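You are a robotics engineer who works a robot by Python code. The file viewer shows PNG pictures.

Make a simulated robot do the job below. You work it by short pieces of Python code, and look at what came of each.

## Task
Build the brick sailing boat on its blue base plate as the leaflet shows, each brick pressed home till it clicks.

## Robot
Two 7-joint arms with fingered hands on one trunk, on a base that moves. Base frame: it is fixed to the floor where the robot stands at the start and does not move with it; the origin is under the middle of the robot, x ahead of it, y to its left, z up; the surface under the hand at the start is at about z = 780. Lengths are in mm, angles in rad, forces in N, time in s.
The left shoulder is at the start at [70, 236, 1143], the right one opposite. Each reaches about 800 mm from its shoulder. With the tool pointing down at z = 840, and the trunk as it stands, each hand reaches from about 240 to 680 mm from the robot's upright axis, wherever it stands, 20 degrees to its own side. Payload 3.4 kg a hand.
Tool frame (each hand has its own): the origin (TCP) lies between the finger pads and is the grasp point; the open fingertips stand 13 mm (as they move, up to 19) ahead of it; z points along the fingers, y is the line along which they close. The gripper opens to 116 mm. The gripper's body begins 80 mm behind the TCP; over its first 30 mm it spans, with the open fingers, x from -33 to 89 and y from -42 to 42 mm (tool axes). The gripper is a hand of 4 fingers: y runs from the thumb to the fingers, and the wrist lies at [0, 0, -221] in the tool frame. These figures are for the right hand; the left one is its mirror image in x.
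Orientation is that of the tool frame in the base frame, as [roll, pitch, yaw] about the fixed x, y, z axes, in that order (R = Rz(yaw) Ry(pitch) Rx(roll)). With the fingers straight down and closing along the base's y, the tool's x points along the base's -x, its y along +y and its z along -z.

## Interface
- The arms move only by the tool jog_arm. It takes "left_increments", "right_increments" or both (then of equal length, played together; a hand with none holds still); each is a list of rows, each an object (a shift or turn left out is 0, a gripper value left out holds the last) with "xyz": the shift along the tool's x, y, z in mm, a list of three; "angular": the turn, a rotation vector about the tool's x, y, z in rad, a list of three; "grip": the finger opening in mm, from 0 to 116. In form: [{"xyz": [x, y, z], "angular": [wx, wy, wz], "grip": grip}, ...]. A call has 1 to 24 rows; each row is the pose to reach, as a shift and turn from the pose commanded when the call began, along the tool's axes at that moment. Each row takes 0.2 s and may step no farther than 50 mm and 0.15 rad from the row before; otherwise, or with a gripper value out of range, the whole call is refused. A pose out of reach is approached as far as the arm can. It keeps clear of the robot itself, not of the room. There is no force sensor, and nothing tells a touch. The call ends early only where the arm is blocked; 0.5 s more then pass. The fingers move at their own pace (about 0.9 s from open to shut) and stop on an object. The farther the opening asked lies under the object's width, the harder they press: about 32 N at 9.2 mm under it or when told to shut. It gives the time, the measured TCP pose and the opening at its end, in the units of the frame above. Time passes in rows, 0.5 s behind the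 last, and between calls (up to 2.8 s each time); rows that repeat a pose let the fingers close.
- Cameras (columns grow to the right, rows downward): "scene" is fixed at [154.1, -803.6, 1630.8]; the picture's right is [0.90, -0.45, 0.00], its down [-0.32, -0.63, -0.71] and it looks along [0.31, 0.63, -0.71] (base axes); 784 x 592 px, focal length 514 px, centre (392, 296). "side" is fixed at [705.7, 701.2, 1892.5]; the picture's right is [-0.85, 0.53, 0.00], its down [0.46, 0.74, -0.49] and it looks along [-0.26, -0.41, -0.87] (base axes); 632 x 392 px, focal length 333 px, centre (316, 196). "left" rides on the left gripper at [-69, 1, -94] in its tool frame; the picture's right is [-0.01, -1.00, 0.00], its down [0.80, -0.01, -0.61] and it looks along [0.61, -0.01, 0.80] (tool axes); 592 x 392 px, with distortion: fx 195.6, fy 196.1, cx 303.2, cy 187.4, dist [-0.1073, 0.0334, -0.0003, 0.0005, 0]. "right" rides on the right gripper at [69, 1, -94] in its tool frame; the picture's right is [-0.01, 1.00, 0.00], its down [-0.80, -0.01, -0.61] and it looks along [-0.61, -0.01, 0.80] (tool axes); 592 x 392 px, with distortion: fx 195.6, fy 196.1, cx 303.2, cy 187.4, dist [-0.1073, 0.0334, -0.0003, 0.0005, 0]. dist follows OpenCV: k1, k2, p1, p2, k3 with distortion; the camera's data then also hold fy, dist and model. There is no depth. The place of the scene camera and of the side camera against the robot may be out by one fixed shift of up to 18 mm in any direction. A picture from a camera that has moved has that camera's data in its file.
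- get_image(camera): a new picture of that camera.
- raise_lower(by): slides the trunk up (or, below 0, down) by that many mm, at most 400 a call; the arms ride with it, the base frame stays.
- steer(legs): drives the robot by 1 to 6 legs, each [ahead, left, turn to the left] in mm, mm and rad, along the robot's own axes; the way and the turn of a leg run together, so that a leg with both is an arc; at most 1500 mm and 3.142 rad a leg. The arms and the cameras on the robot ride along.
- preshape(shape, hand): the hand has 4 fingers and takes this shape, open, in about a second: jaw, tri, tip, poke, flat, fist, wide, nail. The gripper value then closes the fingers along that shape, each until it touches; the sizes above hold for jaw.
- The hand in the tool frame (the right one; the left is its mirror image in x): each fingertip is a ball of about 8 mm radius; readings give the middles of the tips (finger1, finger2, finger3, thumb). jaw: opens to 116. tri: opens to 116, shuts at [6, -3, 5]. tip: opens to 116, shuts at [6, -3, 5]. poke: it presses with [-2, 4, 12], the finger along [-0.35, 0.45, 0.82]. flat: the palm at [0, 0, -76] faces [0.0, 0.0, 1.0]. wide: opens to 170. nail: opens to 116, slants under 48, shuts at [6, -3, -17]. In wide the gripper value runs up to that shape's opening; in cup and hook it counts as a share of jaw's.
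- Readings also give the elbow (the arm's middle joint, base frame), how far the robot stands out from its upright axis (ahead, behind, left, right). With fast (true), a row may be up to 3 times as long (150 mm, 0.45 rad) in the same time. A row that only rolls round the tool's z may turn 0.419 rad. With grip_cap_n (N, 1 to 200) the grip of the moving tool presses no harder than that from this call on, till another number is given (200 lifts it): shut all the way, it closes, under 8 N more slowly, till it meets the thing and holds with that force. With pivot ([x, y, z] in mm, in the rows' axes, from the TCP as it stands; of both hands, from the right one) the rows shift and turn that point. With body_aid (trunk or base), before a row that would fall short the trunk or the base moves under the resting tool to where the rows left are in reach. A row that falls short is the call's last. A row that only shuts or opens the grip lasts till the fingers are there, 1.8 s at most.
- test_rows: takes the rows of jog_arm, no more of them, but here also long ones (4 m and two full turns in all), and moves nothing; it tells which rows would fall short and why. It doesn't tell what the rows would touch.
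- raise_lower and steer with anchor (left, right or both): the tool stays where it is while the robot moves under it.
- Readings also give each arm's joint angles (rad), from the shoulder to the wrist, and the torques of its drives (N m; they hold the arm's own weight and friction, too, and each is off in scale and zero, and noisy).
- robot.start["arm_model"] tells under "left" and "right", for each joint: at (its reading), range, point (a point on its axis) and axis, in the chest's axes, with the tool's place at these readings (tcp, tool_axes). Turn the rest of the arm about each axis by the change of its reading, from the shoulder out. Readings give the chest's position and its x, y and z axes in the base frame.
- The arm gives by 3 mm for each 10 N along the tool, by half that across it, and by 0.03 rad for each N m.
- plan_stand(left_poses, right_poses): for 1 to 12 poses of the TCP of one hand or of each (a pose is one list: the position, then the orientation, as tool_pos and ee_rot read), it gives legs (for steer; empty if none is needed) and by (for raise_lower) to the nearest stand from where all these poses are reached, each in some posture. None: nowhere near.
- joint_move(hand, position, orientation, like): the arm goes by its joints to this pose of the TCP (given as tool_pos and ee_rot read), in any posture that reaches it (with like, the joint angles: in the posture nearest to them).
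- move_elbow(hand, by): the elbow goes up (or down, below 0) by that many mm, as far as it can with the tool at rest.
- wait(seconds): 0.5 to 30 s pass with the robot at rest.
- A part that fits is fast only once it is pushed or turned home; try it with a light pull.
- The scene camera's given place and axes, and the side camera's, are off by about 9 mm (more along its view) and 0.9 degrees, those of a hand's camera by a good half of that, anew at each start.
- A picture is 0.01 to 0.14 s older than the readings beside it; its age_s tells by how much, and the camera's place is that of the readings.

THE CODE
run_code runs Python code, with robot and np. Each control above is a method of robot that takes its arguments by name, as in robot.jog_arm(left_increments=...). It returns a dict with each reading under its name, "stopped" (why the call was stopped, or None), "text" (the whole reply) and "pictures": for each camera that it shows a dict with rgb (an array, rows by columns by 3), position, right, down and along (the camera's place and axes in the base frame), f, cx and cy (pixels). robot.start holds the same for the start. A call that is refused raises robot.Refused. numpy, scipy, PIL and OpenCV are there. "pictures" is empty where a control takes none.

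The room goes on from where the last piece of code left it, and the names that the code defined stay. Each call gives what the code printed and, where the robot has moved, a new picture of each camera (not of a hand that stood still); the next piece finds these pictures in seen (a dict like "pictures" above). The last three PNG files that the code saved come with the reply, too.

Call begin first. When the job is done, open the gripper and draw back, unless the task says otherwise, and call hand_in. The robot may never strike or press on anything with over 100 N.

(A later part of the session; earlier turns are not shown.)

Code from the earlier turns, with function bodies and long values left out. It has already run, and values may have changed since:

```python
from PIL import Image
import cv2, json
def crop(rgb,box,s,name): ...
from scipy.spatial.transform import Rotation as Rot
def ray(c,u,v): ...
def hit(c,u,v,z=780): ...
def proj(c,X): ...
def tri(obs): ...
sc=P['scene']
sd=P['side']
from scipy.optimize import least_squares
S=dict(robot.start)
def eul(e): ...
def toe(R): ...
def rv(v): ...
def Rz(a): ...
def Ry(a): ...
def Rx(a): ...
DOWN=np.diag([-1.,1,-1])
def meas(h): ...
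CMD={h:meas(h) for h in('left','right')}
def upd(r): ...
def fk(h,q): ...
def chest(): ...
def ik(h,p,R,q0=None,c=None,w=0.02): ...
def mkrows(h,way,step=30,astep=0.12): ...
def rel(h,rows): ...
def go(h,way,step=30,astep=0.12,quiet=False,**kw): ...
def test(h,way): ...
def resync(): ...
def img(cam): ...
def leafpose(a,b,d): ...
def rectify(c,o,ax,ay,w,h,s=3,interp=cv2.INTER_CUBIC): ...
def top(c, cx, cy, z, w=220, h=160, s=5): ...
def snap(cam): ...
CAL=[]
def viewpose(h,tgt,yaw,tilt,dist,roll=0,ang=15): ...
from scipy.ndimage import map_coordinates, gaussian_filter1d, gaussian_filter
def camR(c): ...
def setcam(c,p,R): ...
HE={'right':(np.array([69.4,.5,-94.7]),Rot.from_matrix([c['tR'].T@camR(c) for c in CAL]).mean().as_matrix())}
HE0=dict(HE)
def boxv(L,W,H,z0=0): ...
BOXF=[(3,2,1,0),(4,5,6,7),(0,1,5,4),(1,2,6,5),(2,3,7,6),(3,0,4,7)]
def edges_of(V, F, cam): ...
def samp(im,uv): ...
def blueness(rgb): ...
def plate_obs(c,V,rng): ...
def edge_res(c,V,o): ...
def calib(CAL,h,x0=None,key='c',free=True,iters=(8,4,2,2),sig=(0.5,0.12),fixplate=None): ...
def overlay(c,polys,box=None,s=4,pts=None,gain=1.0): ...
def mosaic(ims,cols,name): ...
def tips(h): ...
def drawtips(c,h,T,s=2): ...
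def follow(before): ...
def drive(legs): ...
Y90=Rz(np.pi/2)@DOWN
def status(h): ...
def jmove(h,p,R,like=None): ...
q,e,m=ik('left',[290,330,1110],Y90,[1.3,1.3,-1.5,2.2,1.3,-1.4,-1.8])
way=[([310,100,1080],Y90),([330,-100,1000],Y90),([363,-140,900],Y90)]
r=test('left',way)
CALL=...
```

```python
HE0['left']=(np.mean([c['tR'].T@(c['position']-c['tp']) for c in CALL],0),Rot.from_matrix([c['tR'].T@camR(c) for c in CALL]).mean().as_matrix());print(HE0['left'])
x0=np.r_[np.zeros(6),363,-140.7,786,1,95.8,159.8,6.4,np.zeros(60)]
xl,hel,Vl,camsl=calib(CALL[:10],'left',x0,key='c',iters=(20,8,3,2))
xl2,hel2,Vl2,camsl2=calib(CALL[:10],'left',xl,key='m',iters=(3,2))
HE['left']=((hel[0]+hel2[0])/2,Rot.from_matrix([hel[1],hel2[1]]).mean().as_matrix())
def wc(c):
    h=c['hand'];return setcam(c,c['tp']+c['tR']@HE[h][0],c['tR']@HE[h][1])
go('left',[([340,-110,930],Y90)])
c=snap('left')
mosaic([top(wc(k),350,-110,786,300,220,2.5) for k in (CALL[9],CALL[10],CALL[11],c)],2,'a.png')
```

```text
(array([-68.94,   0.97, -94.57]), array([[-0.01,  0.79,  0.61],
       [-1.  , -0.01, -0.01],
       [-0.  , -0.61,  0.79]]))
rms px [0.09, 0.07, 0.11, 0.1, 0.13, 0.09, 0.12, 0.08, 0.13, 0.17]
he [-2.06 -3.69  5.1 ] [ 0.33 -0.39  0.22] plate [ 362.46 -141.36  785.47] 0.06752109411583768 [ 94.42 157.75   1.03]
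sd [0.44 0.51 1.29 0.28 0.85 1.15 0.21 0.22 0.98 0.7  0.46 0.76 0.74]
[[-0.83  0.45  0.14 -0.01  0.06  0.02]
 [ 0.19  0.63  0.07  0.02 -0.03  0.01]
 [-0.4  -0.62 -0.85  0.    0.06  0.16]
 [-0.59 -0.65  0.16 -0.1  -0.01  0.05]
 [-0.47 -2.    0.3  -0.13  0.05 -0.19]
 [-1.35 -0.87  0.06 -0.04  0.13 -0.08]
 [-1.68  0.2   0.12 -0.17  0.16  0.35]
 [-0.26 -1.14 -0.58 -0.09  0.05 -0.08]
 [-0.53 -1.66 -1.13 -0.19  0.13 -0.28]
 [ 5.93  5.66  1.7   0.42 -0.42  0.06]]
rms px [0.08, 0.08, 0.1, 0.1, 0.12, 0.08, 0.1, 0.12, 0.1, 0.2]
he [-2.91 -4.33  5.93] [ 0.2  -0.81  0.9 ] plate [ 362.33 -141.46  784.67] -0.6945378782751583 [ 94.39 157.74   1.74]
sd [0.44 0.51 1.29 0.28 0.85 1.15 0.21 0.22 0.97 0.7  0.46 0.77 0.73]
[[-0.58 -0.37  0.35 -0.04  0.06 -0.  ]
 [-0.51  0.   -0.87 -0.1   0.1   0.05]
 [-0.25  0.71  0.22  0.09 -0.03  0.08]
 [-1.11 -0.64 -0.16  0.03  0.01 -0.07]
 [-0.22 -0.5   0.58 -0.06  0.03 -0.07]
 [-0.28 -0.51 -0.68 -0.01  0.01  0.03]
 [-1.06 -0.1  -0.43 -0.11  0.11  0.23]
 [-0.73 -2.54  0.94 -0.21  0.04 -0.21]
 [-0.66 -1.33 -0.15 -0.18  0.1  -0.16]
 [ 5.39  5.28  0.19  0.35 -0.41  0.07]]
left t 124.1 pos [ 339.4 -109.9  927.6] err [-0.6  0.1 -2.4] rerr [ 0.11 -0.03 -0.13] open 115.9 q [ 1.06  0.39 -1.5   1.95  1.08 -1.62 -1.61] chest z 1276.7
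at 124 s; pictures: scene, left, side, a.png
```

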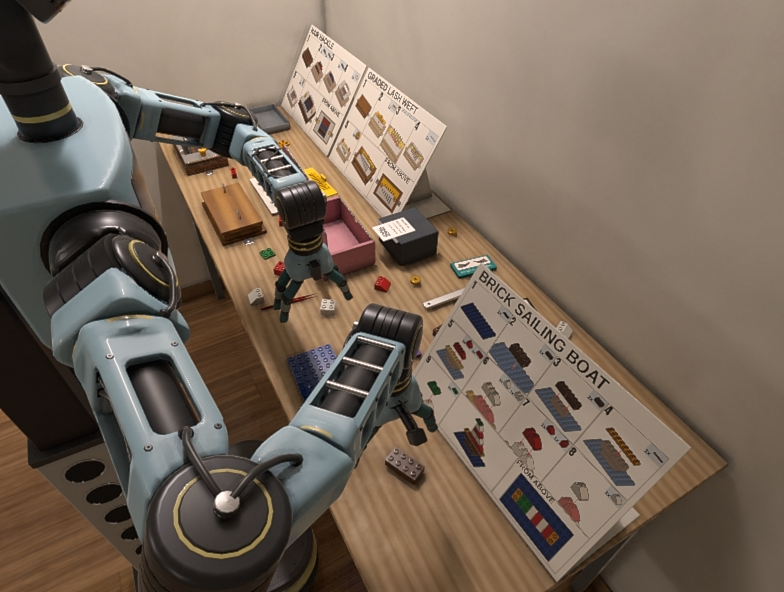

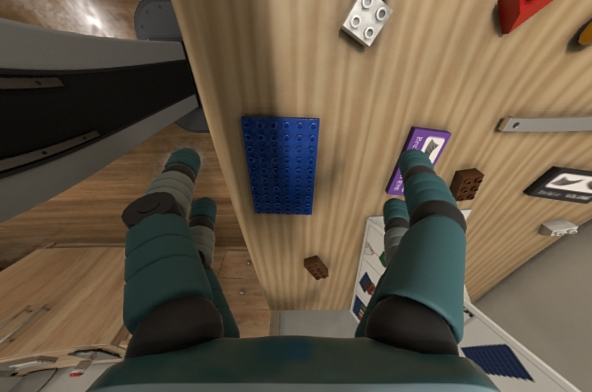

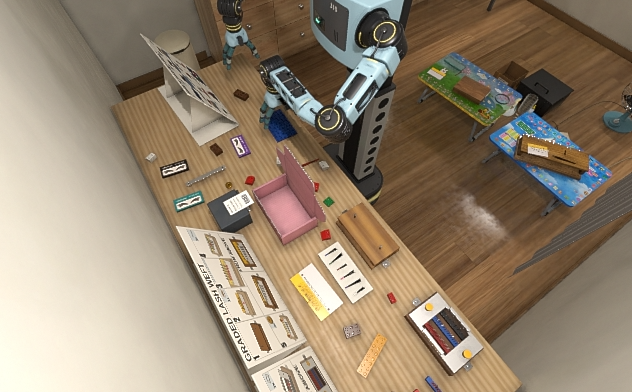

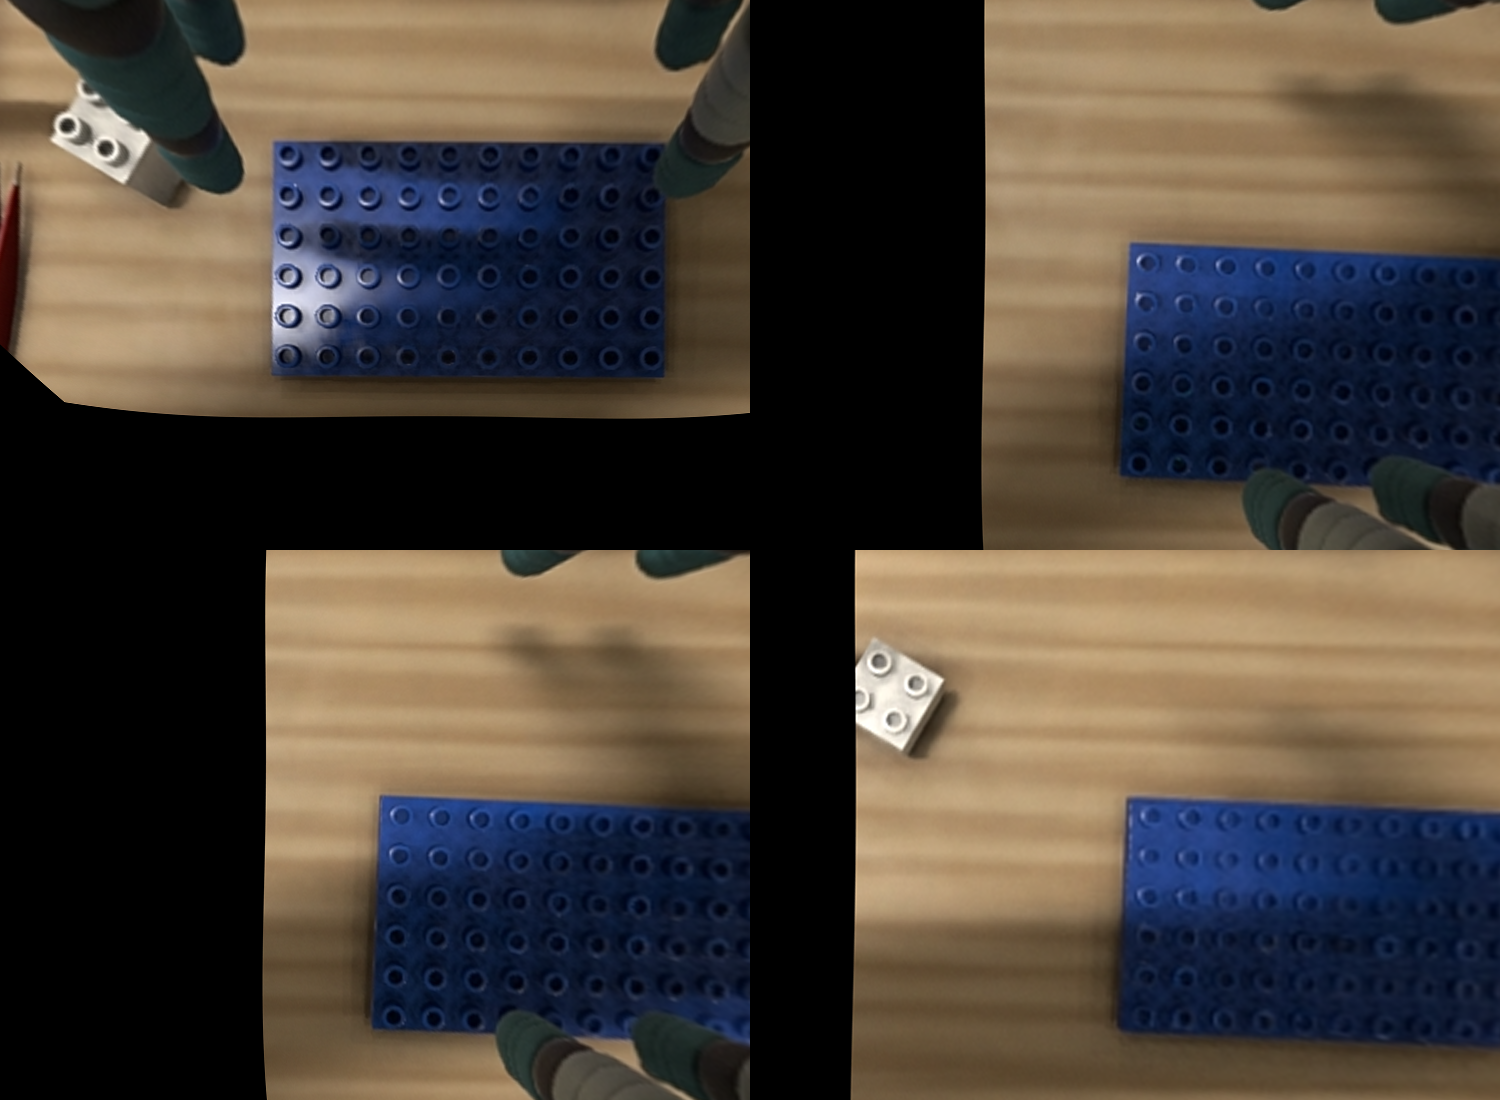

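```python
x0=np.r_[np.zeros(6),363,-140.7,786,1,95.8,159.8,6.4,np.zeros(54)]
xl,hel,Vl,camsl=calib(CALL[:9],'left',x0,key='c',iters=(20,8,3,2))
xl2,hel2,Vl2,camsl2=calib(CALL[:9],'left',xl,key='m',iters=(3,2))
HE['left']=((hel[0]+hel2[0])/2,Rot.from_matrix([hel[1],hel2[1]]).mean().as_matrix())
TJ=np.array([[sx*19,sy*66,5.] for sx in(1,-1) for sy in(1,-1)])
mosaic([drawtips(CALL[0],'left',TJ,3)[300:800,400:1400],drawtips(CAL[0],'right',TJ,3)[300:800,400:1400]],1,'a.png')
mosaic([overlay(c,[(Vl,BOXF)],box=[170,0,430,220],s=2) for c in camsl],3,'b.png')
```

```text
rms px [0.08, 0.07, 0.12, 0.09, 0.13, 0.08, 0.11, 0.08, 0.13]
he [-3.86 -2.58  2.36] [ 0.3   0.09 -0.36] plate [ 362.71 -140.39  786.5 ] 0.8222203210228051 [ 95.47 159.48   1.59]
sd [0.47 0.55 1.35 0.29 0.88 1.19 0.21 0.22 0.98 0.73 0.49 0.82 0.75]
[[-0.44  0.4   0.34 -0.    0.03  0.01]
 [ 0.67  0.56  0.29  0.09 -0.1   0.02]
 [-0.1  -0.48 -0.94 -0.02  0.1   0.17]
 [ 0.46 -0.28  0.29 -0.08 -0.08  0.05]
 [ 0.69 -0.91  0.39 -0.05 -0.03 -0.17]
 [-0.5   0.03  0.19  0.01  0.06 -0.06]
 [-0.77  0.52  0.57 -0.09  0.05  0.35]
 [ 0.46  0.37 -0.38  0.04 -0.   -0.05]
 [-0.47 -0.22 -0.77 -0.04  0.12 -0.27]]
rms px [0.08, 0.07, 0.1, 0.09, 0.13, 0.08, 0.1, 0.09, 0.1]
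he [-4.82 -3.22  2.3 ] [ 0.2  -0.32  0.35] plate [ 362.55 -140.56  785.63] 0.025990069225526602 [ 95.84 160.13   2.21]
sd [0.47 0.55 1.34 0.29 0.87 1.18 0.21 0.22 0.97 0.72 0.49 0.82 0.74]
[[-0.23 -0.41  0.38 -0.04  0.03 -0.  ]
 [-0.03 -0.03 -0.77 -0.04  0.04  0.05]
 [-0.01  0.87 -0.08  0.07  0.01  0.1 ]
 [-0.12 -0.29 -0.26  0.03 -0.05 -0.07]
 [ 0.85  0.51  0.41  0.   -0.05 -0.04]
 [ 0.45  0.33 -0.66  0.03 -0.06  0.05]
 [-0.21  0.19 -0.11 -0.03  0.    0.22]
 [-0.09 -1.16  0.99 -0.09 -0.01 -0.18]
 [-0.61 -0.01  0.09 -0.05  0.09 -0.16]]
at 124 s; pictures: a.png, b.png
```

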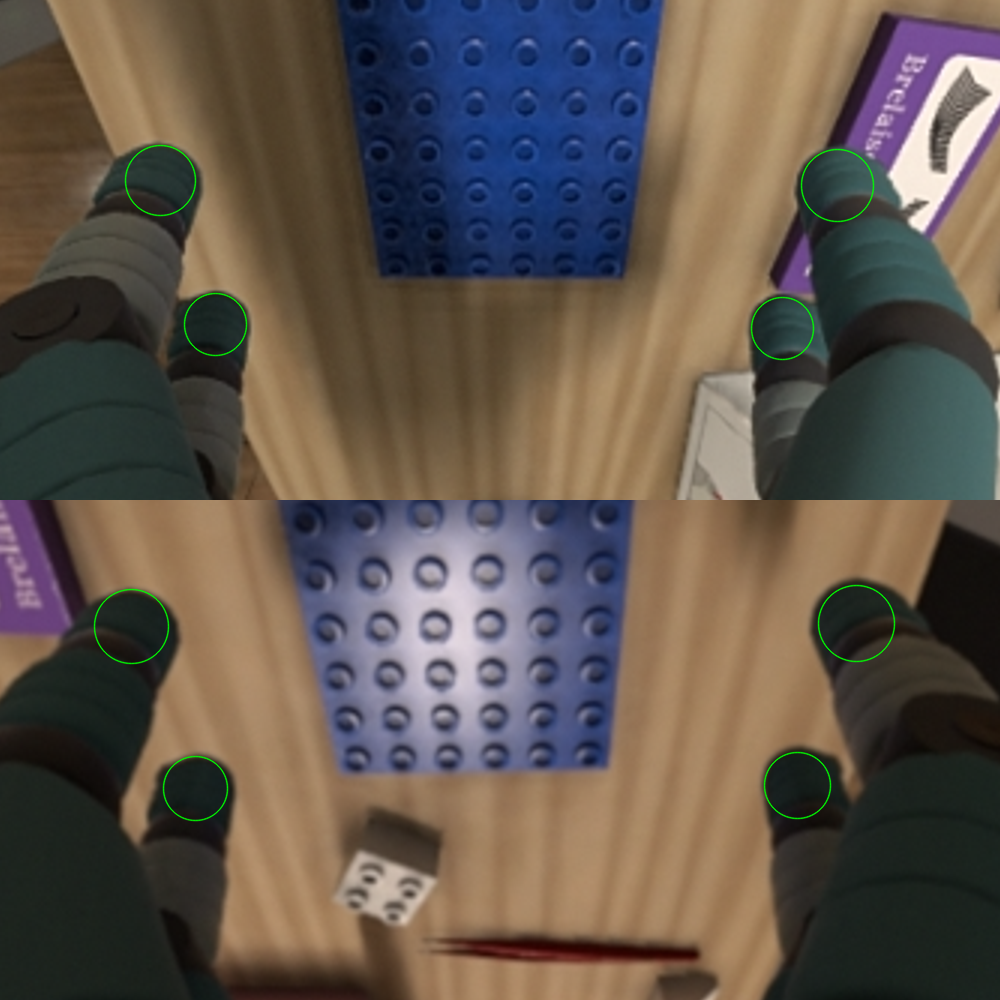

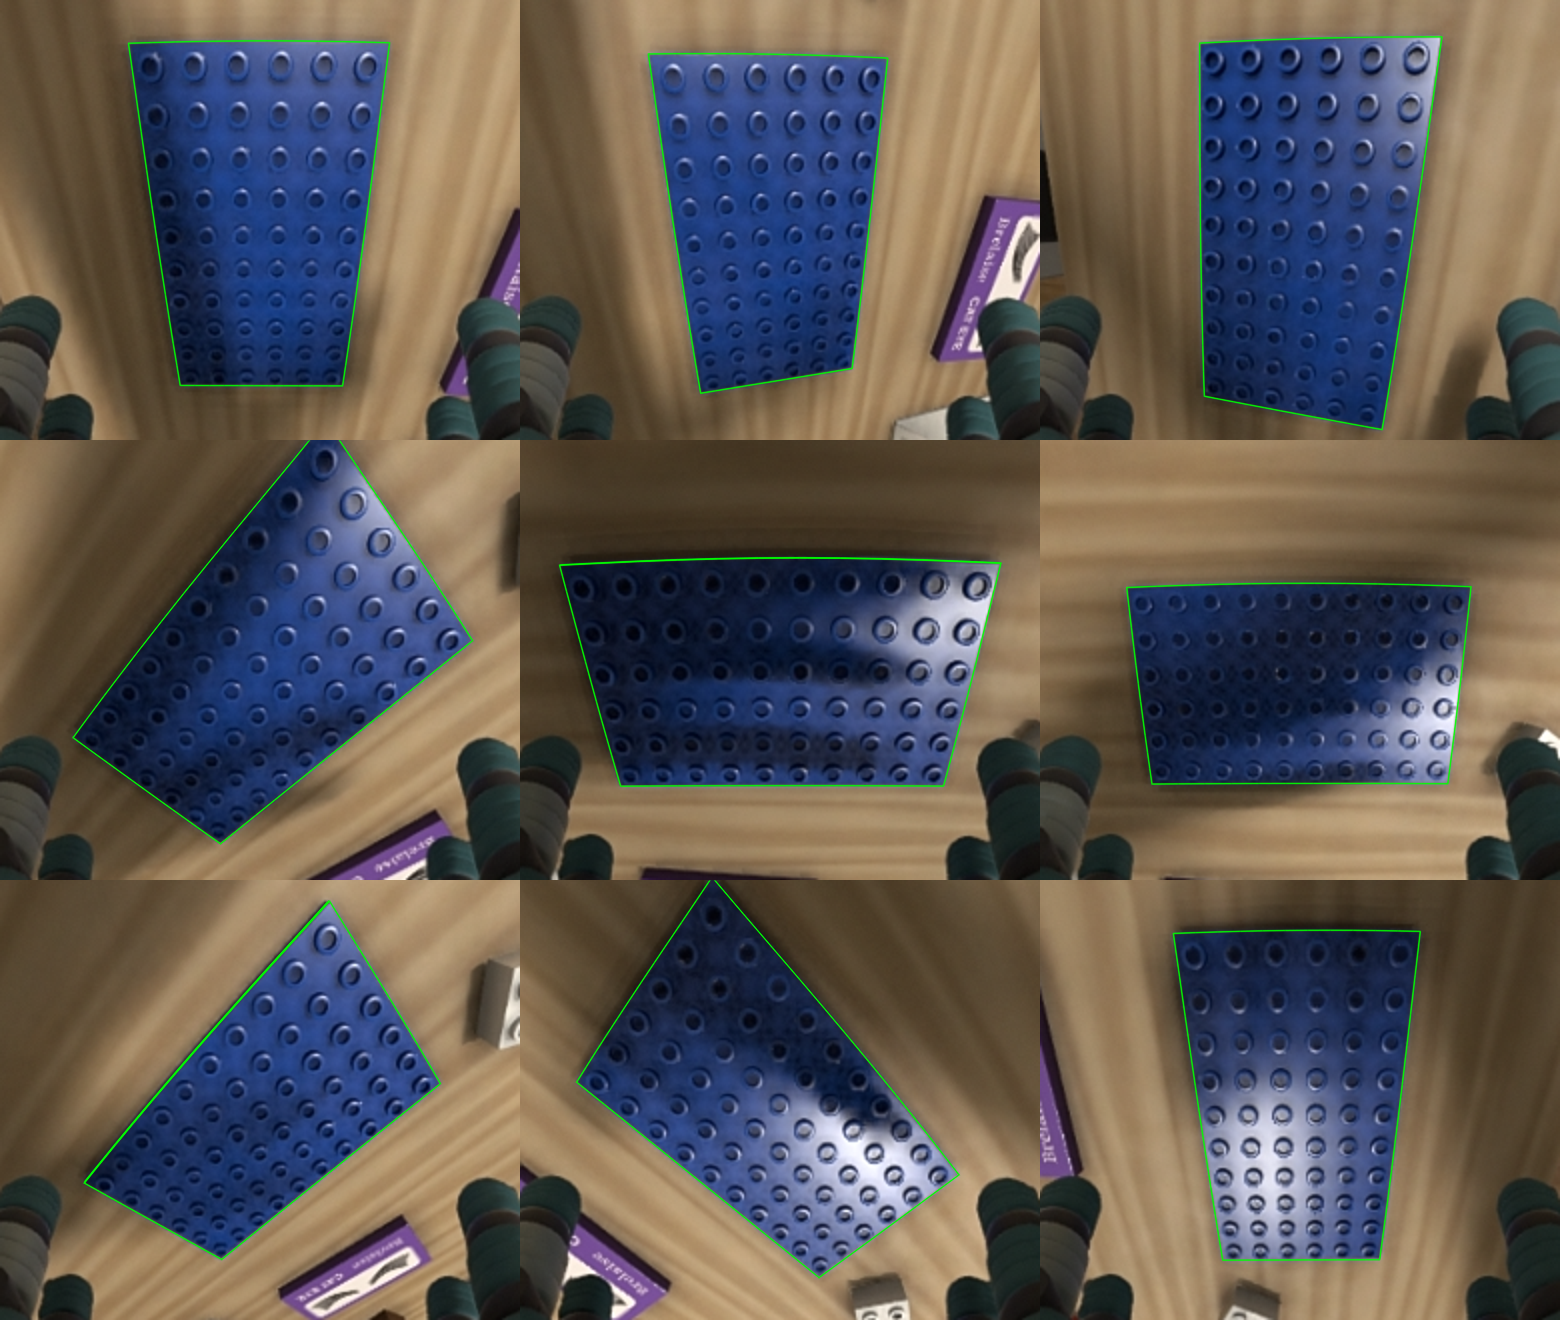

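```python
BH=19.2;PH=6.4;GAP=0.2;SH=3.6;SR=4.7;SRI=3.1
def mk(n,m=2,H=None,slope=False,lip=3.4):
    H=BH if H is None else H;L=16*n-GAP;W=16*m-GAP
    if not slope:
        return dict(V=boxv(L,W,H),F=BOXF,studs=np.array([[(i-(n-1)/2)*16,(j-(m-1)/2)*16,H] for i in range(n) for j in range(m)]),H=H,L=L,W=W)
    pr=[(-L/2,0),(L/2,0),(L/2,lip),(0,H),(-L/2,H)]
    V=np.array([[x,-W/2,z] for x,z in pr]+[[x,W/2,z] for x,z in pr])
    F=[(0,1,2,3,4),(9,8,7,6,5)]+[(i,i+5,(i+1)%5+5,(i+1)%5) for i in range(5)]
    return dict(V=V,F=F,studs=np.array([[-8,-8,H],[-8,8,H]]),H=H,L=L,W=W)
def xf(T,X): return np.asarray(X)@T[1].T+T[0]
def inv(T): return (-T[1].T@T[0],T[1].T)
def mul(A,B): return (A[1]@B[0]+A[0],A[1]@B[1])
def segdist(o,D,L,a,b):
    # distance between rays (o + t D, t<L) and segment a-b, sampled
    pts=a+np.linspace(0,1,12)[:,None]*(b-a);t=np.clip(D@(pts-o).T,0,L[:,None])
    return np.linalg.norm(o+t[...,None]*D[:,None,:]-pts[None],axis=2).min(1)
def occluded(cam,X,caps=(),solids=()):
    D=X-cam;L=np.linalg.norm(D,axis=1);D=D/L[:,None];occ=np.zeros(len(X),bool)
    for a,b,r in caps: occ|=segdist(cam,D,L+3,a,b)<r
    for V,F,mg in solids:
        t0=np.zeros(len(X));t1=L-0.3
        for f in F:
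            n=np.cross(V[f[1]]-V[f[0]],V[f[2]]-V[f[1]]);n/=np.linalg.norm(n)
            num=n@(V[f[0]]-cam)+mg;den=D@n;t=num/np.where(abs(den)<1e-9,1e-9,den)
            t1=np.where(den>0,np.minimum(t1,t),t1);t0=np.where(den<=0,np.maximum(t0,t),t0)
        occ|=t0<t1
    return occ
def msamples(M,T,cam,ds=1.5,studs=True):
    cl=xf(inv(T),cam);X=[];Tn=[];K=[]
    for a,b,k in edges_of(M['V'],M['F'],cl):
        A,B=M['V'][a],M['V'][b];l=np.linalg.norm(B-A)
        if l<4: continue
        ts=np.linspace(1.5/l,1-1.5/l,max(2,int(l/ds)));X.append(A+ts[:,None]*(B-A));Tn.append(np.tile((B-A)/l,(len(ts),1)));K+=[k]*len(ts)
    X=np.vstack(X);Tn=np.vstack(Tn);K=np.array(K)
    caps=[(s+[0,0,SH-1.5],s+[0,0,SH-1.4],SR+.6) for s in M['studs']]
    D=X-cl;keep=np.ones(len(X),bool)
    for s in M['studs']:
        for hh in (SH,SH/2):
            t=(s[2]+hh-cl[2])/D[:,2];q=cl+t[:,None]*D;keep&=~((np.hypot(*(q[:,:2]-s[:2]).T)<SR+.8)&(t<1))
    X,Tn,K=X[keep],Tn[keep],K[keep]
    if studs:
        an=np.linspace(0,2*np.pi,14,endpoint=False);u=np.c_[np.cos(an),np.sin(an),0*an];t=np.c_[-np.sin(an),np.cos(an),0*an]
        for s in M['studs']:
            for r,k in((SR,3),(SRI,4)):
                X=np.vstack([X,s+[0,0,SH]+r*u]);Tn=np.vstack([Tn,t]);K=np.r_[K,[k]*len(an)]
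    return X,Tn,K
def feat(c):
    if 'feat' not in c:
        f=np.sqrt(c['rgb'].astype(float)/255+.01)
        c['feat']=np.stack([gaussian_filter(f[...,i],0.5) for i in range(3)],-1)
    return c['feat']
def normals(c,Xw,Tw):
    uv=proj(c,Xw);t=proj(c,Xw+Tw*.05)-uv;t/=np.linalg.norm(t,axis=1)[:,None]+1e-12
    return uv,t,np.c_[t[:,1],-t[:,0]]
def gradprof(c,uv,t,n,rng,along=(-.7,0,.7)):
    s=np.arange(-rng-1.5,rng+1.51,.25);F=feat(c)
    pr=0
    for o in along:
        q=uv[:,None]+s[None,:,None]*n[:,None]+o*t[:,None]
        pr=pr+np.stack([samp(F[...,i],q) for i in range(3)],-1)/len(along)
    g=np.linalg.norm(gaussian_filter1d(pr,2,axis=1,order=1),axis=2)*4
    return s[6:-6],g[:,6:-6]
def findedges(c,M,T,rng,caps=(),solids=(),studs=False,thr=0.012):
    X,Tn,K=msamples(M,T,c['position'],studs=studs);Xw=xf(T,X);uv,t,n=normals(c,Xw,Tn@T[1].T)
    ok=~occluded(c['position'],Xw,caps,solids)&(uv[:,0]>3)&(uv[:,0]<c['rgb'].shape[1]-3)&(uv[:,1]>3)&(uv[:,1]<c['rgb'].shape[0]-3)
    X,K,uv,t,n=X[ok],K[ok],uv[ok],t[ok],n[ok]
    if len(X)==0: return X,uv,n,np.zeros(0)
    s,g=gradprof(c,uv,t,n,rng)
    pk=np.zeros_like(g);pk[:,1:-1]=np.where((g[:,1:-1]>=g[:,:-2])&(g[:,1:-1]>g[:,2:]),g[:,1:-1],0)
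    j=np.argmax(pk*np.exp(-.5*(s/rng/.7)**2),1);i=np.arange(len(j));gm=pk[i,j];j=np.clip(j,1,len(s)-2)
    dj=.5*(g[i,j-1]-g[i,j+1])/(g[i,j-1]-2*g[i,j]+g[i,j+1]-1e-12);d=s[j]+.25*np.clip(dj,-1,1)
    ok=gm>thr;w=np.clip(gm/0.05,0,1)*np.where(K>2,.5,1)
    return X[ok],(uv+n*d[:,None])[ok],n[ok],w[ok]
def rob(r): return np.sign(r)*np.sqrt(np.log1p(r*r))
def dpose(T,x): return (T[0]+x[:3],rv(np.radians(x[3:6]))@T[1])
def fit(cs,M,T0,sig,rngs=(4,3,2,1.5,1.5),caps=(),solids=(),studs=False,Tp=None,verbose=True):
    # sig: prior sd for xyz (mm) and rot (deg) about T0 (or Tp)
    cs=cs if isinstance(cs,list) else [cs];sig=np.array(sig,float);T=T0;Tp=Tp or T0
    x=np.r_[T0[0]-Tp[0],np.degrees(Rot.from_matrix(T0[1]@Tp[1].T).as_rotvec())]
    for rng in rngs:
        O=[findedges(c,M,T,rng,caps,solids,studs) for c in cs]
        def res(x):
            Tt=dpose(Tp,x);return np.concatenate([((proj(c,xf(Tt,o[0]))-o[1])*o[2]).sum(1) for c,o in zip(cs,O) if len(o[0])])
        w=np.concatenate([o[3] for o in O]);sc_=max(.3,rng*.2)
        s=least_squares(lambda x:np.r_[rob(res(x)/sc_)*w*.6,x/sig],x);x=s.x;T=dpose(Tp,x)
    r=res(x);sd=np.sqrt(np.diag(np.linalg.inv(s.jac.T@s.jac)))
    if verbose: print(' fit p',T[0],'rpy',np.degrees(toe(T[1])),'n',len(r),'inl',int((abs(r)<.5).sum()),'med',round(float(np.median(abs(r))),2),'sd',sd)
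    return T,O
def coarse(c,M,p,yaws,span=10,stp=1.5):
    F=feat(c);G=[np.stack([gaussian_filter(F[...,i],1.0,order=o) for i in range(3)],-1) for o in((0,1),(1,0))]
    Jxx=(G[0]**2).sum(2);Jyy=(G[1]**2).sum(2);Jxy=(G[0]*G[1]).sum(2);best=(-1,)
    g=np.arange(-span,span+.1,stp);D=np.array([[a,b,0] for a in g for b in g])
    for y in yaws:
        T=(np.array(p,float),Rz(np.radians(y)));X,Tn,K=msamples(M,T,c['position'],2.5,False);Xw=xf(T,X);uv,t,n=normals(c,Xw,Tn@T[1].T)
        U=proj(c,(Xw[None]+D[:,None]).reshape(-1,3)).reshape(len(D),-1,2)
        e=samp(Jxx,U)*n[:,0]**2+samp(Jyy,U)*n[:,1]**2+2*samp(Jxy,U)*n[:,0]*n[:,1]
        e=np.minimum(np.sqrt(np.maximum(e,0)),.05).mean(1);k=np.argmax(e)
        if e[k]>best[0]: best=(e[k],(T[0]+D[k],T[1]))
    return best[1]
def show(c,items,s=8,O=None,gain=1.4,pad=14,box=None):
    if box is None:
        uv=np.vstack([proj(c,xf(T,M['V'])) for M,T in items]);box=[int(uv[:,0].min()-pad),int(uv[:,1].min()-pad),int(uv[:,0].max()+pad),int(uv[:,1].max()+pad)]
    raw=overlay(c,[],box,s,gain=gain)
    im=overlay(c,[(xf(T,M['V']),M['F']) for M,T in items],box,s,gain=gain,pts=None if O is None else O[1])
    an=np.linspace(0,2*np.pi,30);u=np.c_[np.cos(an),np.sin(an),0*an]
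    for M,T in items:
        for st in M['studs']:
            uv=(proj(c,xf(T,st+[0,0,SH]+SR*u))-box[:2])*s-.5
            cv2.polylines(im,[np.round(uv*16).astype(np.int32)],False,(0,255,255),1,cv2.LINE_AA,4)
    return raw,im
TZ=779.6
M=mk(2);cs=[camsl2[3],camsl2[6],camsl2[7]]
T=coarse(cs[1],M,[393,-17,TZ],range(0,90,4))
T,O=fit(cs,M,T,[20,20,2,.1,.1,20])
mosaic([i for c,o in zip(cs,O) for i in show(c,[(M,T)],7,o,1.0)],2,'a.png')
```

```text
fit p [399.91 -13.14 779.02] rpy [-0.04 -0.06 59.83] n 386 inl 352 med 0.16 sd [0.09 0.09 0.15 0.09 0.09 0.16]
at 124 s; pictures: none, as the robot has not moved
```

View /workdir/runs/start0/a.png

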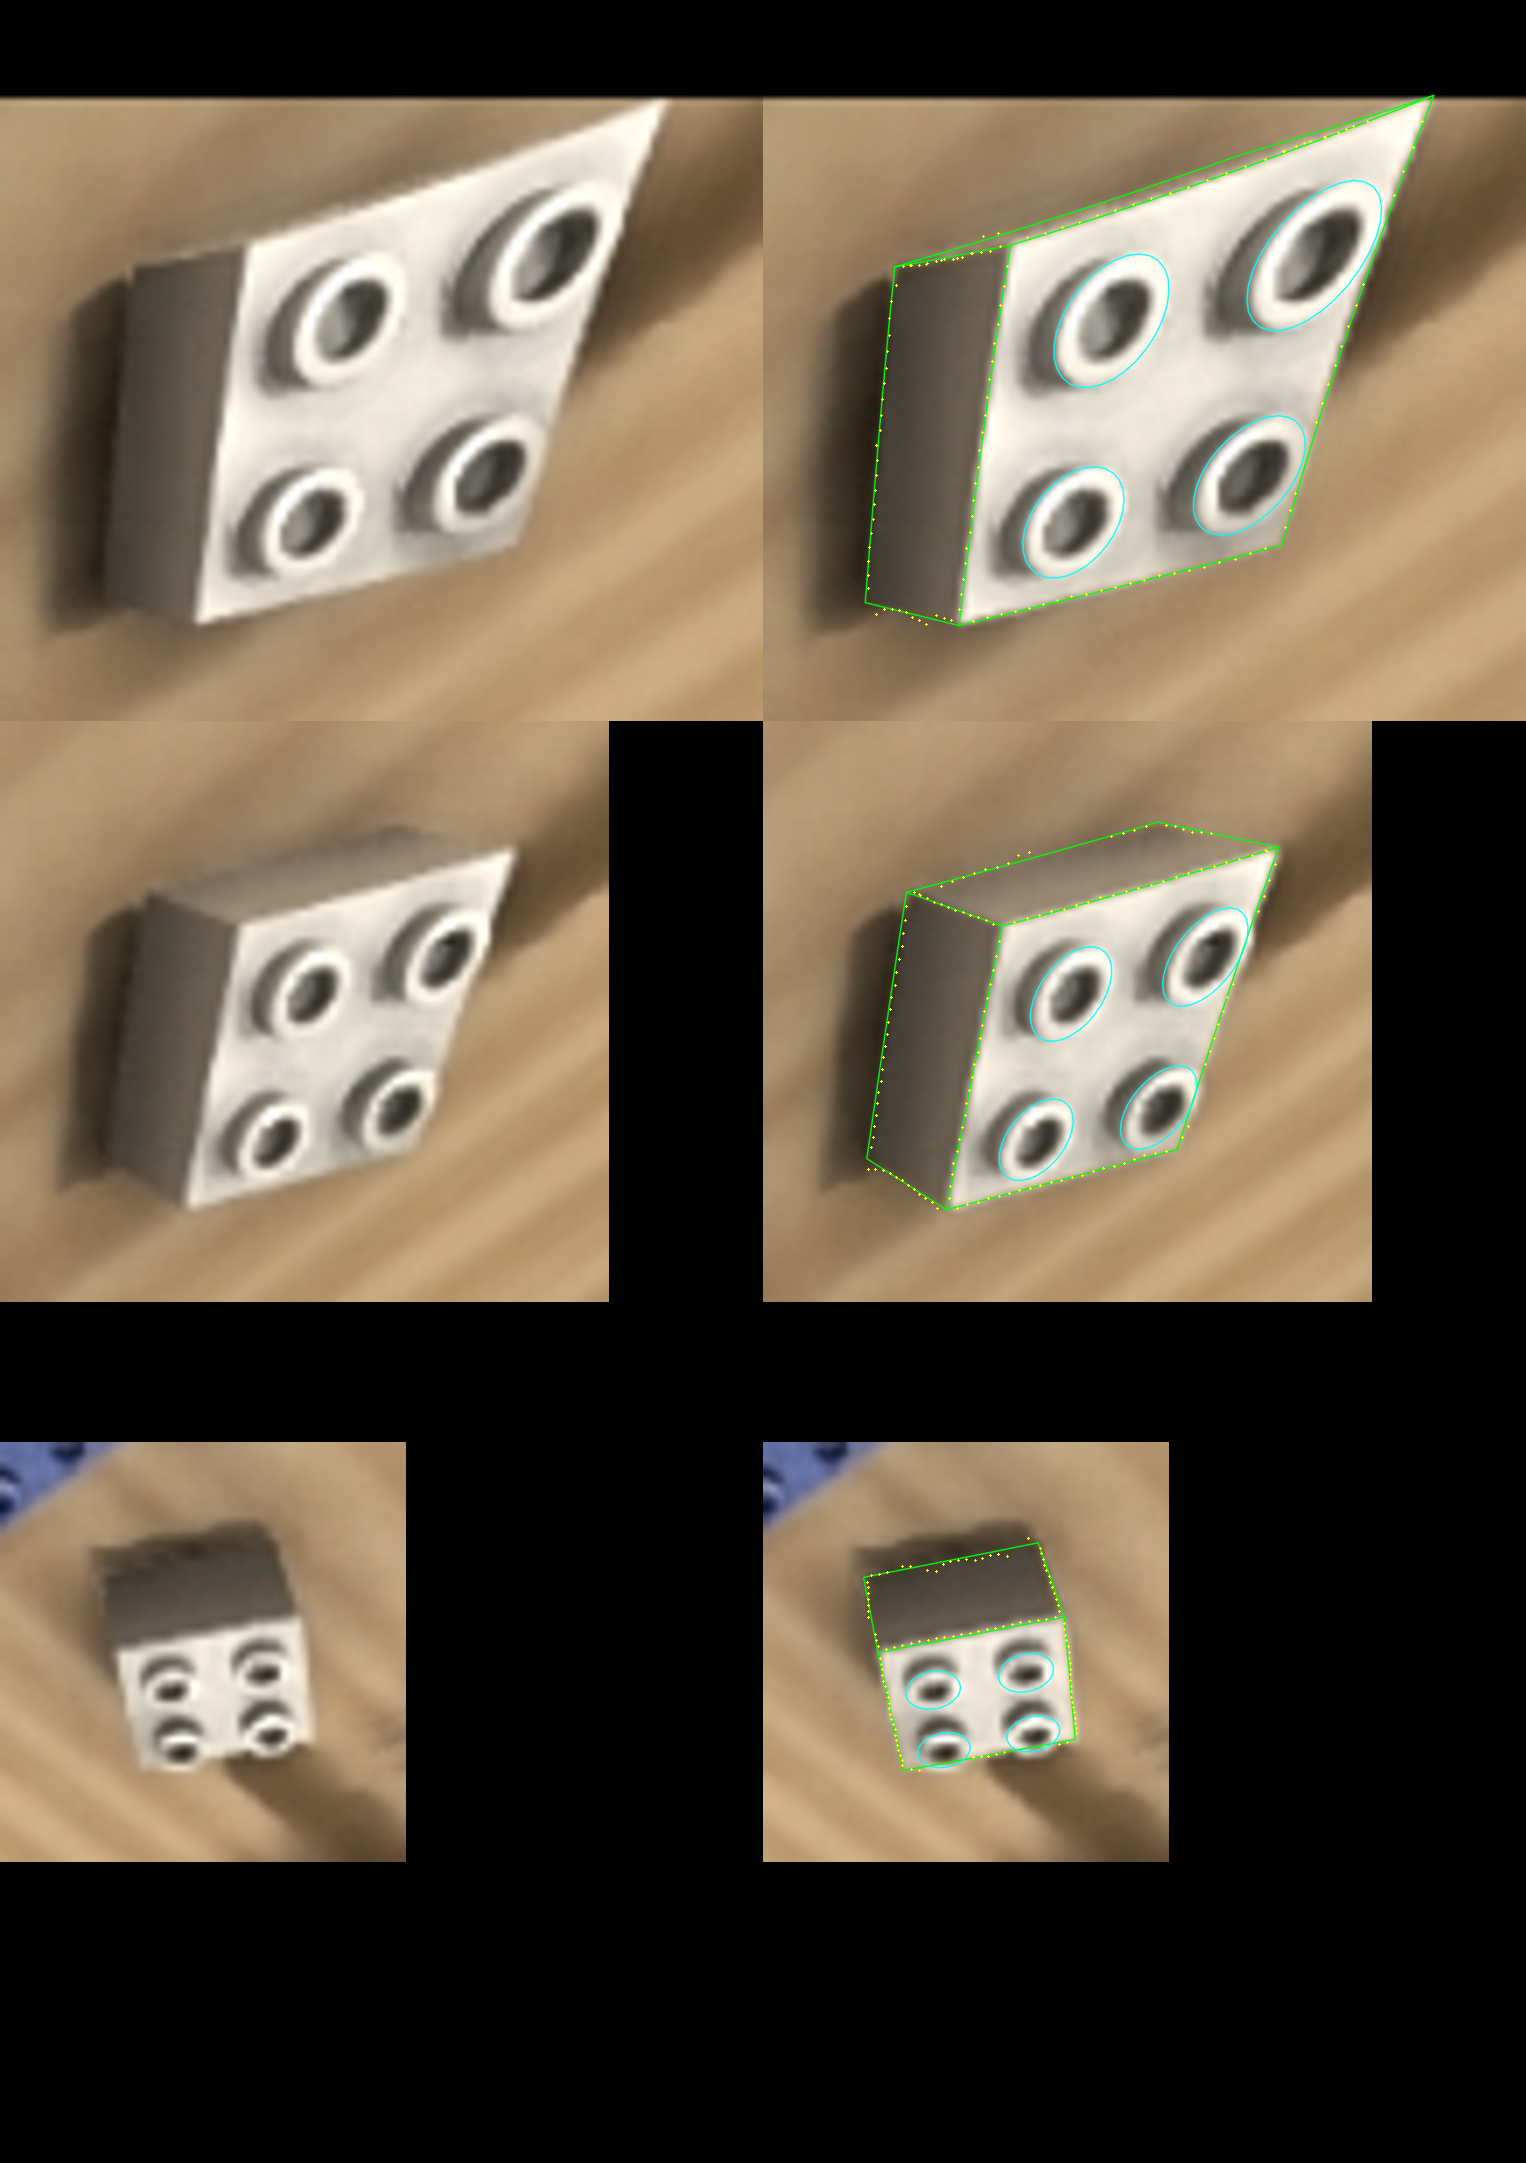

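```python
SH=4.0;SRI=2.9
def mosaic(ims,cols,name,mx=1500):
    H=max(i.shape[0] for i in ims);W=max(i.shape[1] for i in ims);rows=(len(ims)+cols-1)//cols
    M=np.zeros((H*rows,W*cols,3),np.uint8)
    for k,i in enumerate(ims): M[k//cols*H:k//cols*H+i.shape[0],k%cols*W:k%cols*W+i.shape[1]]=i
    im=Image.fromarray(M);f=min(1,mx/max(im.size))
    if f<1: im=im.resize((int(im.width*f),int(im.height*f)),Image.LANCZOS)
    im.save(name)
def toolest(c):
    h=c['hand'];R2=camR(c)@HE0[h][1].T;R=Rot.from_matrix([c['tR'],R2]).mean().as_matrix()
    return (c['tp']+c['position']-R@HE0[h][0])/2,R
def look(h,n=1,free=True):
    c=snap(h)
    if n>1:
        a=[c['rgb'].astype(float)]+[img(h)['rgb'].astype(float) for _ in range(n-1)]
        c['rgb']=np.clip(np.mean(a,0)+.5,0,255).astype(np.uint8)
    p,R=toolest(c);c['T']=(p,R);c['open']=S[h+'_opening'];c['tips']=tips(h)
    if free:
        pc_,Rc_=CMD[h];k=0.35 if np.linalg.norm(p-pc_)<2.5 else 0.9
        CMD[h]=(pc_+k*(p-pc_),rv(k*Rot.from_matrix(R@Rc_.T).as_rotvec())@Rc_)
        c['T']=((p+CMD[h][0])/2,Rot.from_matrix([R,CMD[h][1]]).mean().as_matrix())
    c['cmd']=CMD[h]
    return setcam(c,*mul(c['T'],HE[h]))
def fcaps(c,T=None,r=9.3):
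    T=T or c['T'];out=[]
    for t in c['tips']:
        s=np.sign(t[1]);t=np.array([19*np.sign(t[0]),t[1],t[2]])
        k=np.array([t[0],s*max(56,abs(t[1])+5),-40.])
        out+=[(xf(T,t),xf(T,t+(k-t)*.4),r),(xf(T,t+(k-t)*.4),xf(T,k),r+3),(xf(T,k),xf(T,[t[0],s*30,-85]),17)]
    return out
def yawR(d): return Rz(np.radians(d))@DOWN
def yawof(R): return np.degrees(np.arctan2(R[1,0],R[0,0]))
go('left',[([290,40,1000],Y90)],quiet=True)
c=look('right');status('right')
M24=mk(4)
p=hit(c,266,113,TZ+12);print(p)
T=coarse(c,M24,[p[0],p[1],TZ],range(0,180,4));T,O=fit(c,M24,T,[20,20,.3,.1,.1,20])
go('right',[([T[0][0],T[0][1]-10,860],yawR(yawof(T[1])),64)])
c=look('right');T=coarse(c,M24,T[0],yawof(T[1])+np.arange(-4,5,2),5,1);T,O=fit(c,M24,T,[20,20,1,.1,.1,20],caps=fcaps(c))
mosaic(show(c,[(M24,T)],5,O[0]),2,'a.png')
```

```text
right t 126.0 pos [ 330.5 -448.1  955.7] err [ 0.72 -0.07  0.53] rerr [ 0.02 -0.02 -0.05] open 115.7 q [ 0.5   1.56 -0.87  2.29 -1.83  1.31  0.76] chest z 1276.6
[ 373.4  -435.21  791.6 ]
 fit p [ 370.82 -443.43  779.55] rpy [  0.    -0.02 116.25] n 151 inl 106 med 0.28 sd [0.12 0.13 0.29 0.1  0.1  0.33]
right t 127.4 pos [ 370.2 -452.4  857.7] err [-0.62  1.03 -2.3 ] rerr [-0.32  0.26  0.27] open 61.6 q [ 0.46  1.26 -0.97  1.96 -2.04  1.25  0.21] chest z 1276.6
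 fit p [ 370.29 -441.82  778.93] rpy [  0.01   0.01 116.21] n 128 inl 78 med 0.3 sd [0.11 0.16 0.47 0.1  0.1  0.25]
at 127 s; pictures: scene, right, left, side, a.png
```

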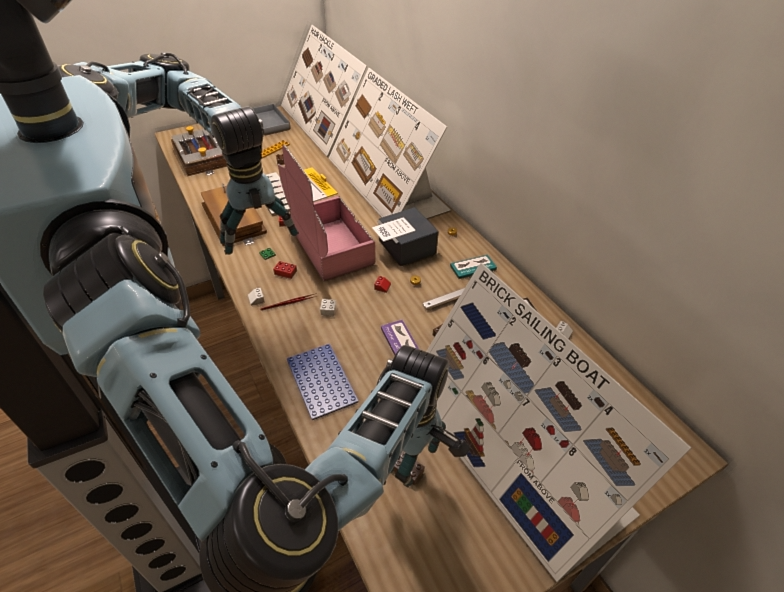

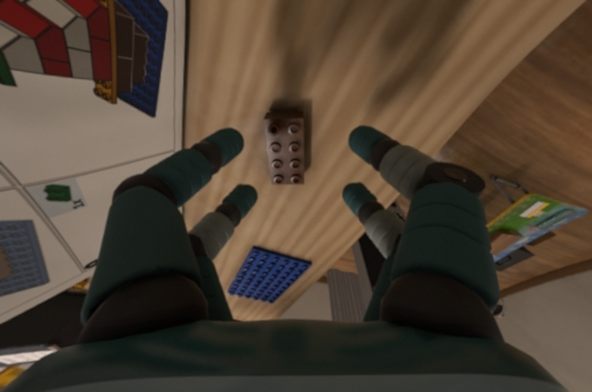

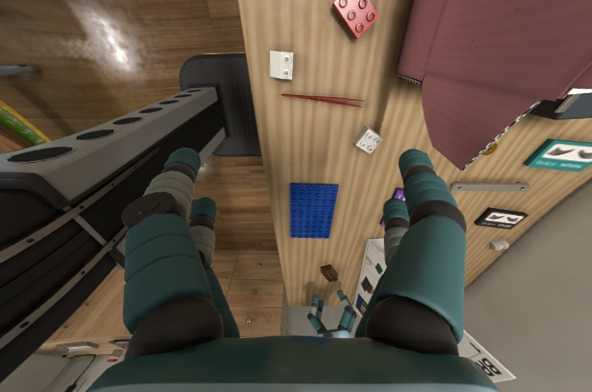

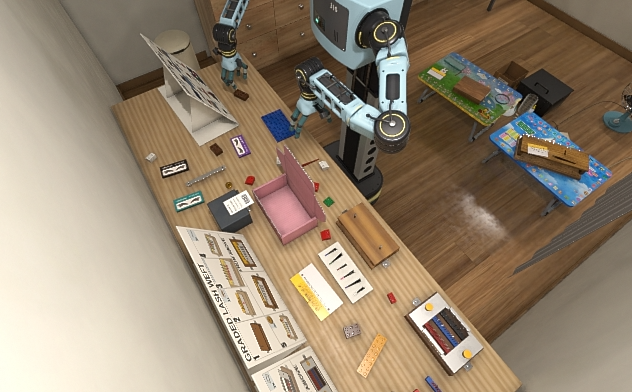

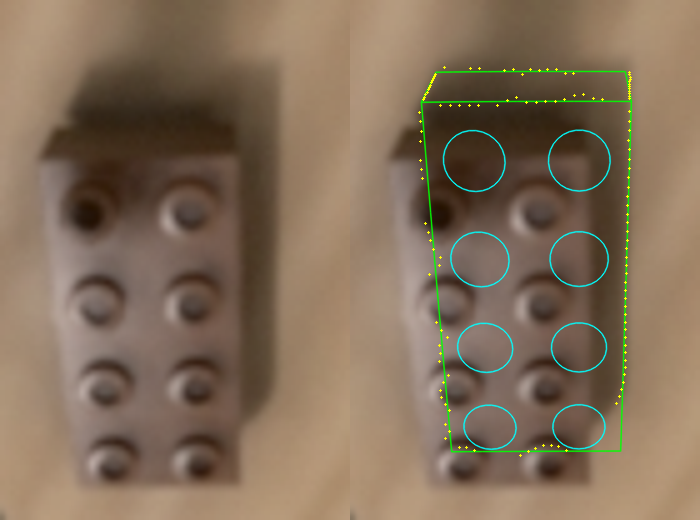

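```python
def coarse(c,M,p,yaws,span=10,stp=1.5,studs=True,caps=()):
    F=feat(c);G=[np.stack([gaussian_filter(F[...,i],.8,order=o) for i in range(3)],-1) for o in((0,1),(1,0))]
    Jxx=(G[0]**2).sum(2);Jyy=(G[1]**2).sum(2);Jxy=(G[0]*G[1]).sum(2);best=(-1,)
    g=np.arange(-span,span+.1,stp);D=np.array([[a,b,0] for a in g for b in g])
    for y in yaws:
        T=(np.array(p,float),Rz(np.radians(y)));X,Tn,K=msamples(M,T,c['position'],2,studs);Xw=xf(T,X)
        ok=~occluded(c['position'],Xw,caps);Xw=Xw[ok];uv,t,n=normals(c,Xw,Tn[ok]@T[1].T)
        U=proj(c,(Xw[None]+D[:,None]).reshape(-1,3)).reshape(len(D),-1,2)
        e=samp(Jxx,U)*n[:,0]**2+samp(Jyy,U)*n[:,1]**2+2*samp(Jxy,U)*n[:,0]*n[:,1]
        e=np.minimum(np.sqrt(np.maximum(e,0)),.035).mean(1);k=np.argmax(e)
        if e[k]>best[0]: best=(e[k],(T[0]+D[k],T[1]))
    return best[1]
M24=mk(4)
T=coarse(c,M24,T[0],yawof(T[1])+np.arange(-4,5,2),12,1);T,O=fit(c,M24,T,[20,20,1,.1,.1,20],rngs=(2,1.5,1.5),caps=fcaps(c),studs=True)
mosaic(show(c,[(M24,T)],5,O[0]),2,'a.png')
```

```text
fit p [ 371.58 -431.    777.78] rpy [ -0.01  -0.   117.  ] n 338 inl 230 med 0.3 sd [0.08 0.17 0.34 0.1  0.1  0.17]
at 127 s; pictures: a.png
```

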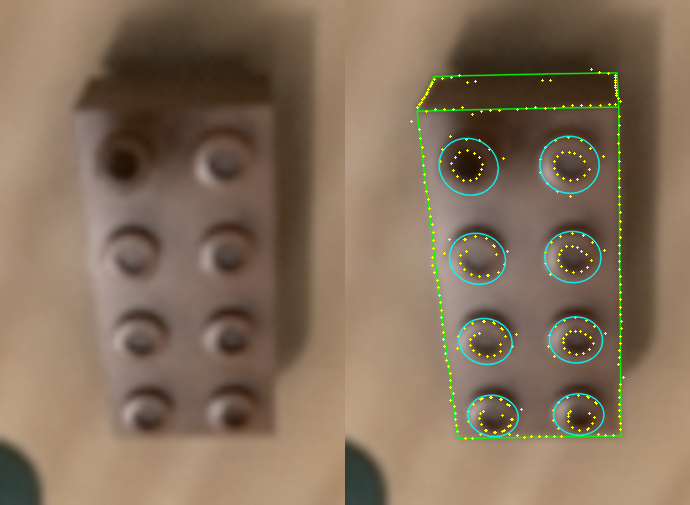

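```python
T,O=fit(c,M24,(np.r_[T[0][:2],TZ],T[1]),[20,20,.2,.1,.1,20],rngs=(2,1.5),caps=fcaps(c),studs=False)
def hold(h,n=2,g=None,**kw): return go(h,[(None,None,g)]*n,quiet=True,**kw)
def grasp(h,p,yaw,g=22,op=48,up=40):
    R=yawR(yaw);p=np.array(p,float)
    go(h,[(p+[0,0,25],R,op)],quiet=True);go(h,[(p,R)],step=8)
    go(h,[(None,None,36)],quiet=True)
    go(h,[(None,None,g),(None,None,g),(None,None,g)]);print(tips(h).tolist())
    c0=look(h,free=False)
    go(h,[(p+[0,0,8],R)],step=4,quiet=True);go(h,[(p+[0,0,up],R)],step=15)
    return c0,look(h,3)
def inhand(c,M,Tb0,sig=(2,2,1,2,2,2),studs=False,rngs=(4,3,2,1.5,1.5),s=6,name='a.png',gain=1.5):
    # Tb0: brick in tool frame; fit is done in a tool-fixed frame with z up
    h=c['hand'];F=(np.zeros(3),DOWN);cc=setcam(c,*mul(F,HE[h]))
    T,O=fit(cc,M,mul(F,Tb0),sig,rngs=rngs,caps=fcaps(c,F),studs=studs)
    if name: mosaic(show(cc,[(M,T)],s,O[0],gain),2,name)
    return mul(inv(F),T)
pg=np.r_[T[0][:2],TZ+19];yw=yawof(T[1])
c0,c1=grasp('right',pg,yw)
Tb=mul(inv((pg,yawR(yw))),T)
Tb=inhand(c1,M24,Tb,s=5)
```

```text
fit p [ 371.82 -431.61  779.37] rpy [ -0.01   0.01 117.11] n 146 inl 118 med 0.28 sd [0.09 0.13 0.19 0.1  0.1  0.21]
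right t 130.3 pos [ 373.6 -432.9  796.8] err [ 1.78 -1.29 -1.8 ] rerr [-0.22  0.18 -0.13] open 48.1 q [ 0.42  1.09 -1.03  1.8  -2.17  1.19  0.21] chest z 1276.6
right t 132.8 pos [ 372.2 -433.2  796.4] err [ 0.38 -1.59 -2.2 ] rerr [-0.22  0.18 -0.13] open 28.1 q [ 0.42  1.09 -1.03  1.8  -2.17  1.19  0.22] chest z 1276.6
[[18.7, 21.2, 4.3], [-18.1, 20.7, 4.1], [-19.4, -19.4, 4.1], [18.7, -19.5, 4.2]]
right t 134.7 pos [ 373.1 -432.4  835.2] err [ 1.28 -0.79 -3.4 ] rerr [-0.15  0.29 -0.13] open 28.0 q [ 0.45  1.16 -0.99  1.91 -2.12  1.26  0.24] chest z 1276.6
 fit p [  1.67   0.35 -17.88] rpy [-1.2   0.15 -0.06] n 117 inl 106 med 0.1 sd [0.1  0.15 0.21 0.55 0.22 0.15]
at 135 s; pictures: scene, right, side, a.png
```

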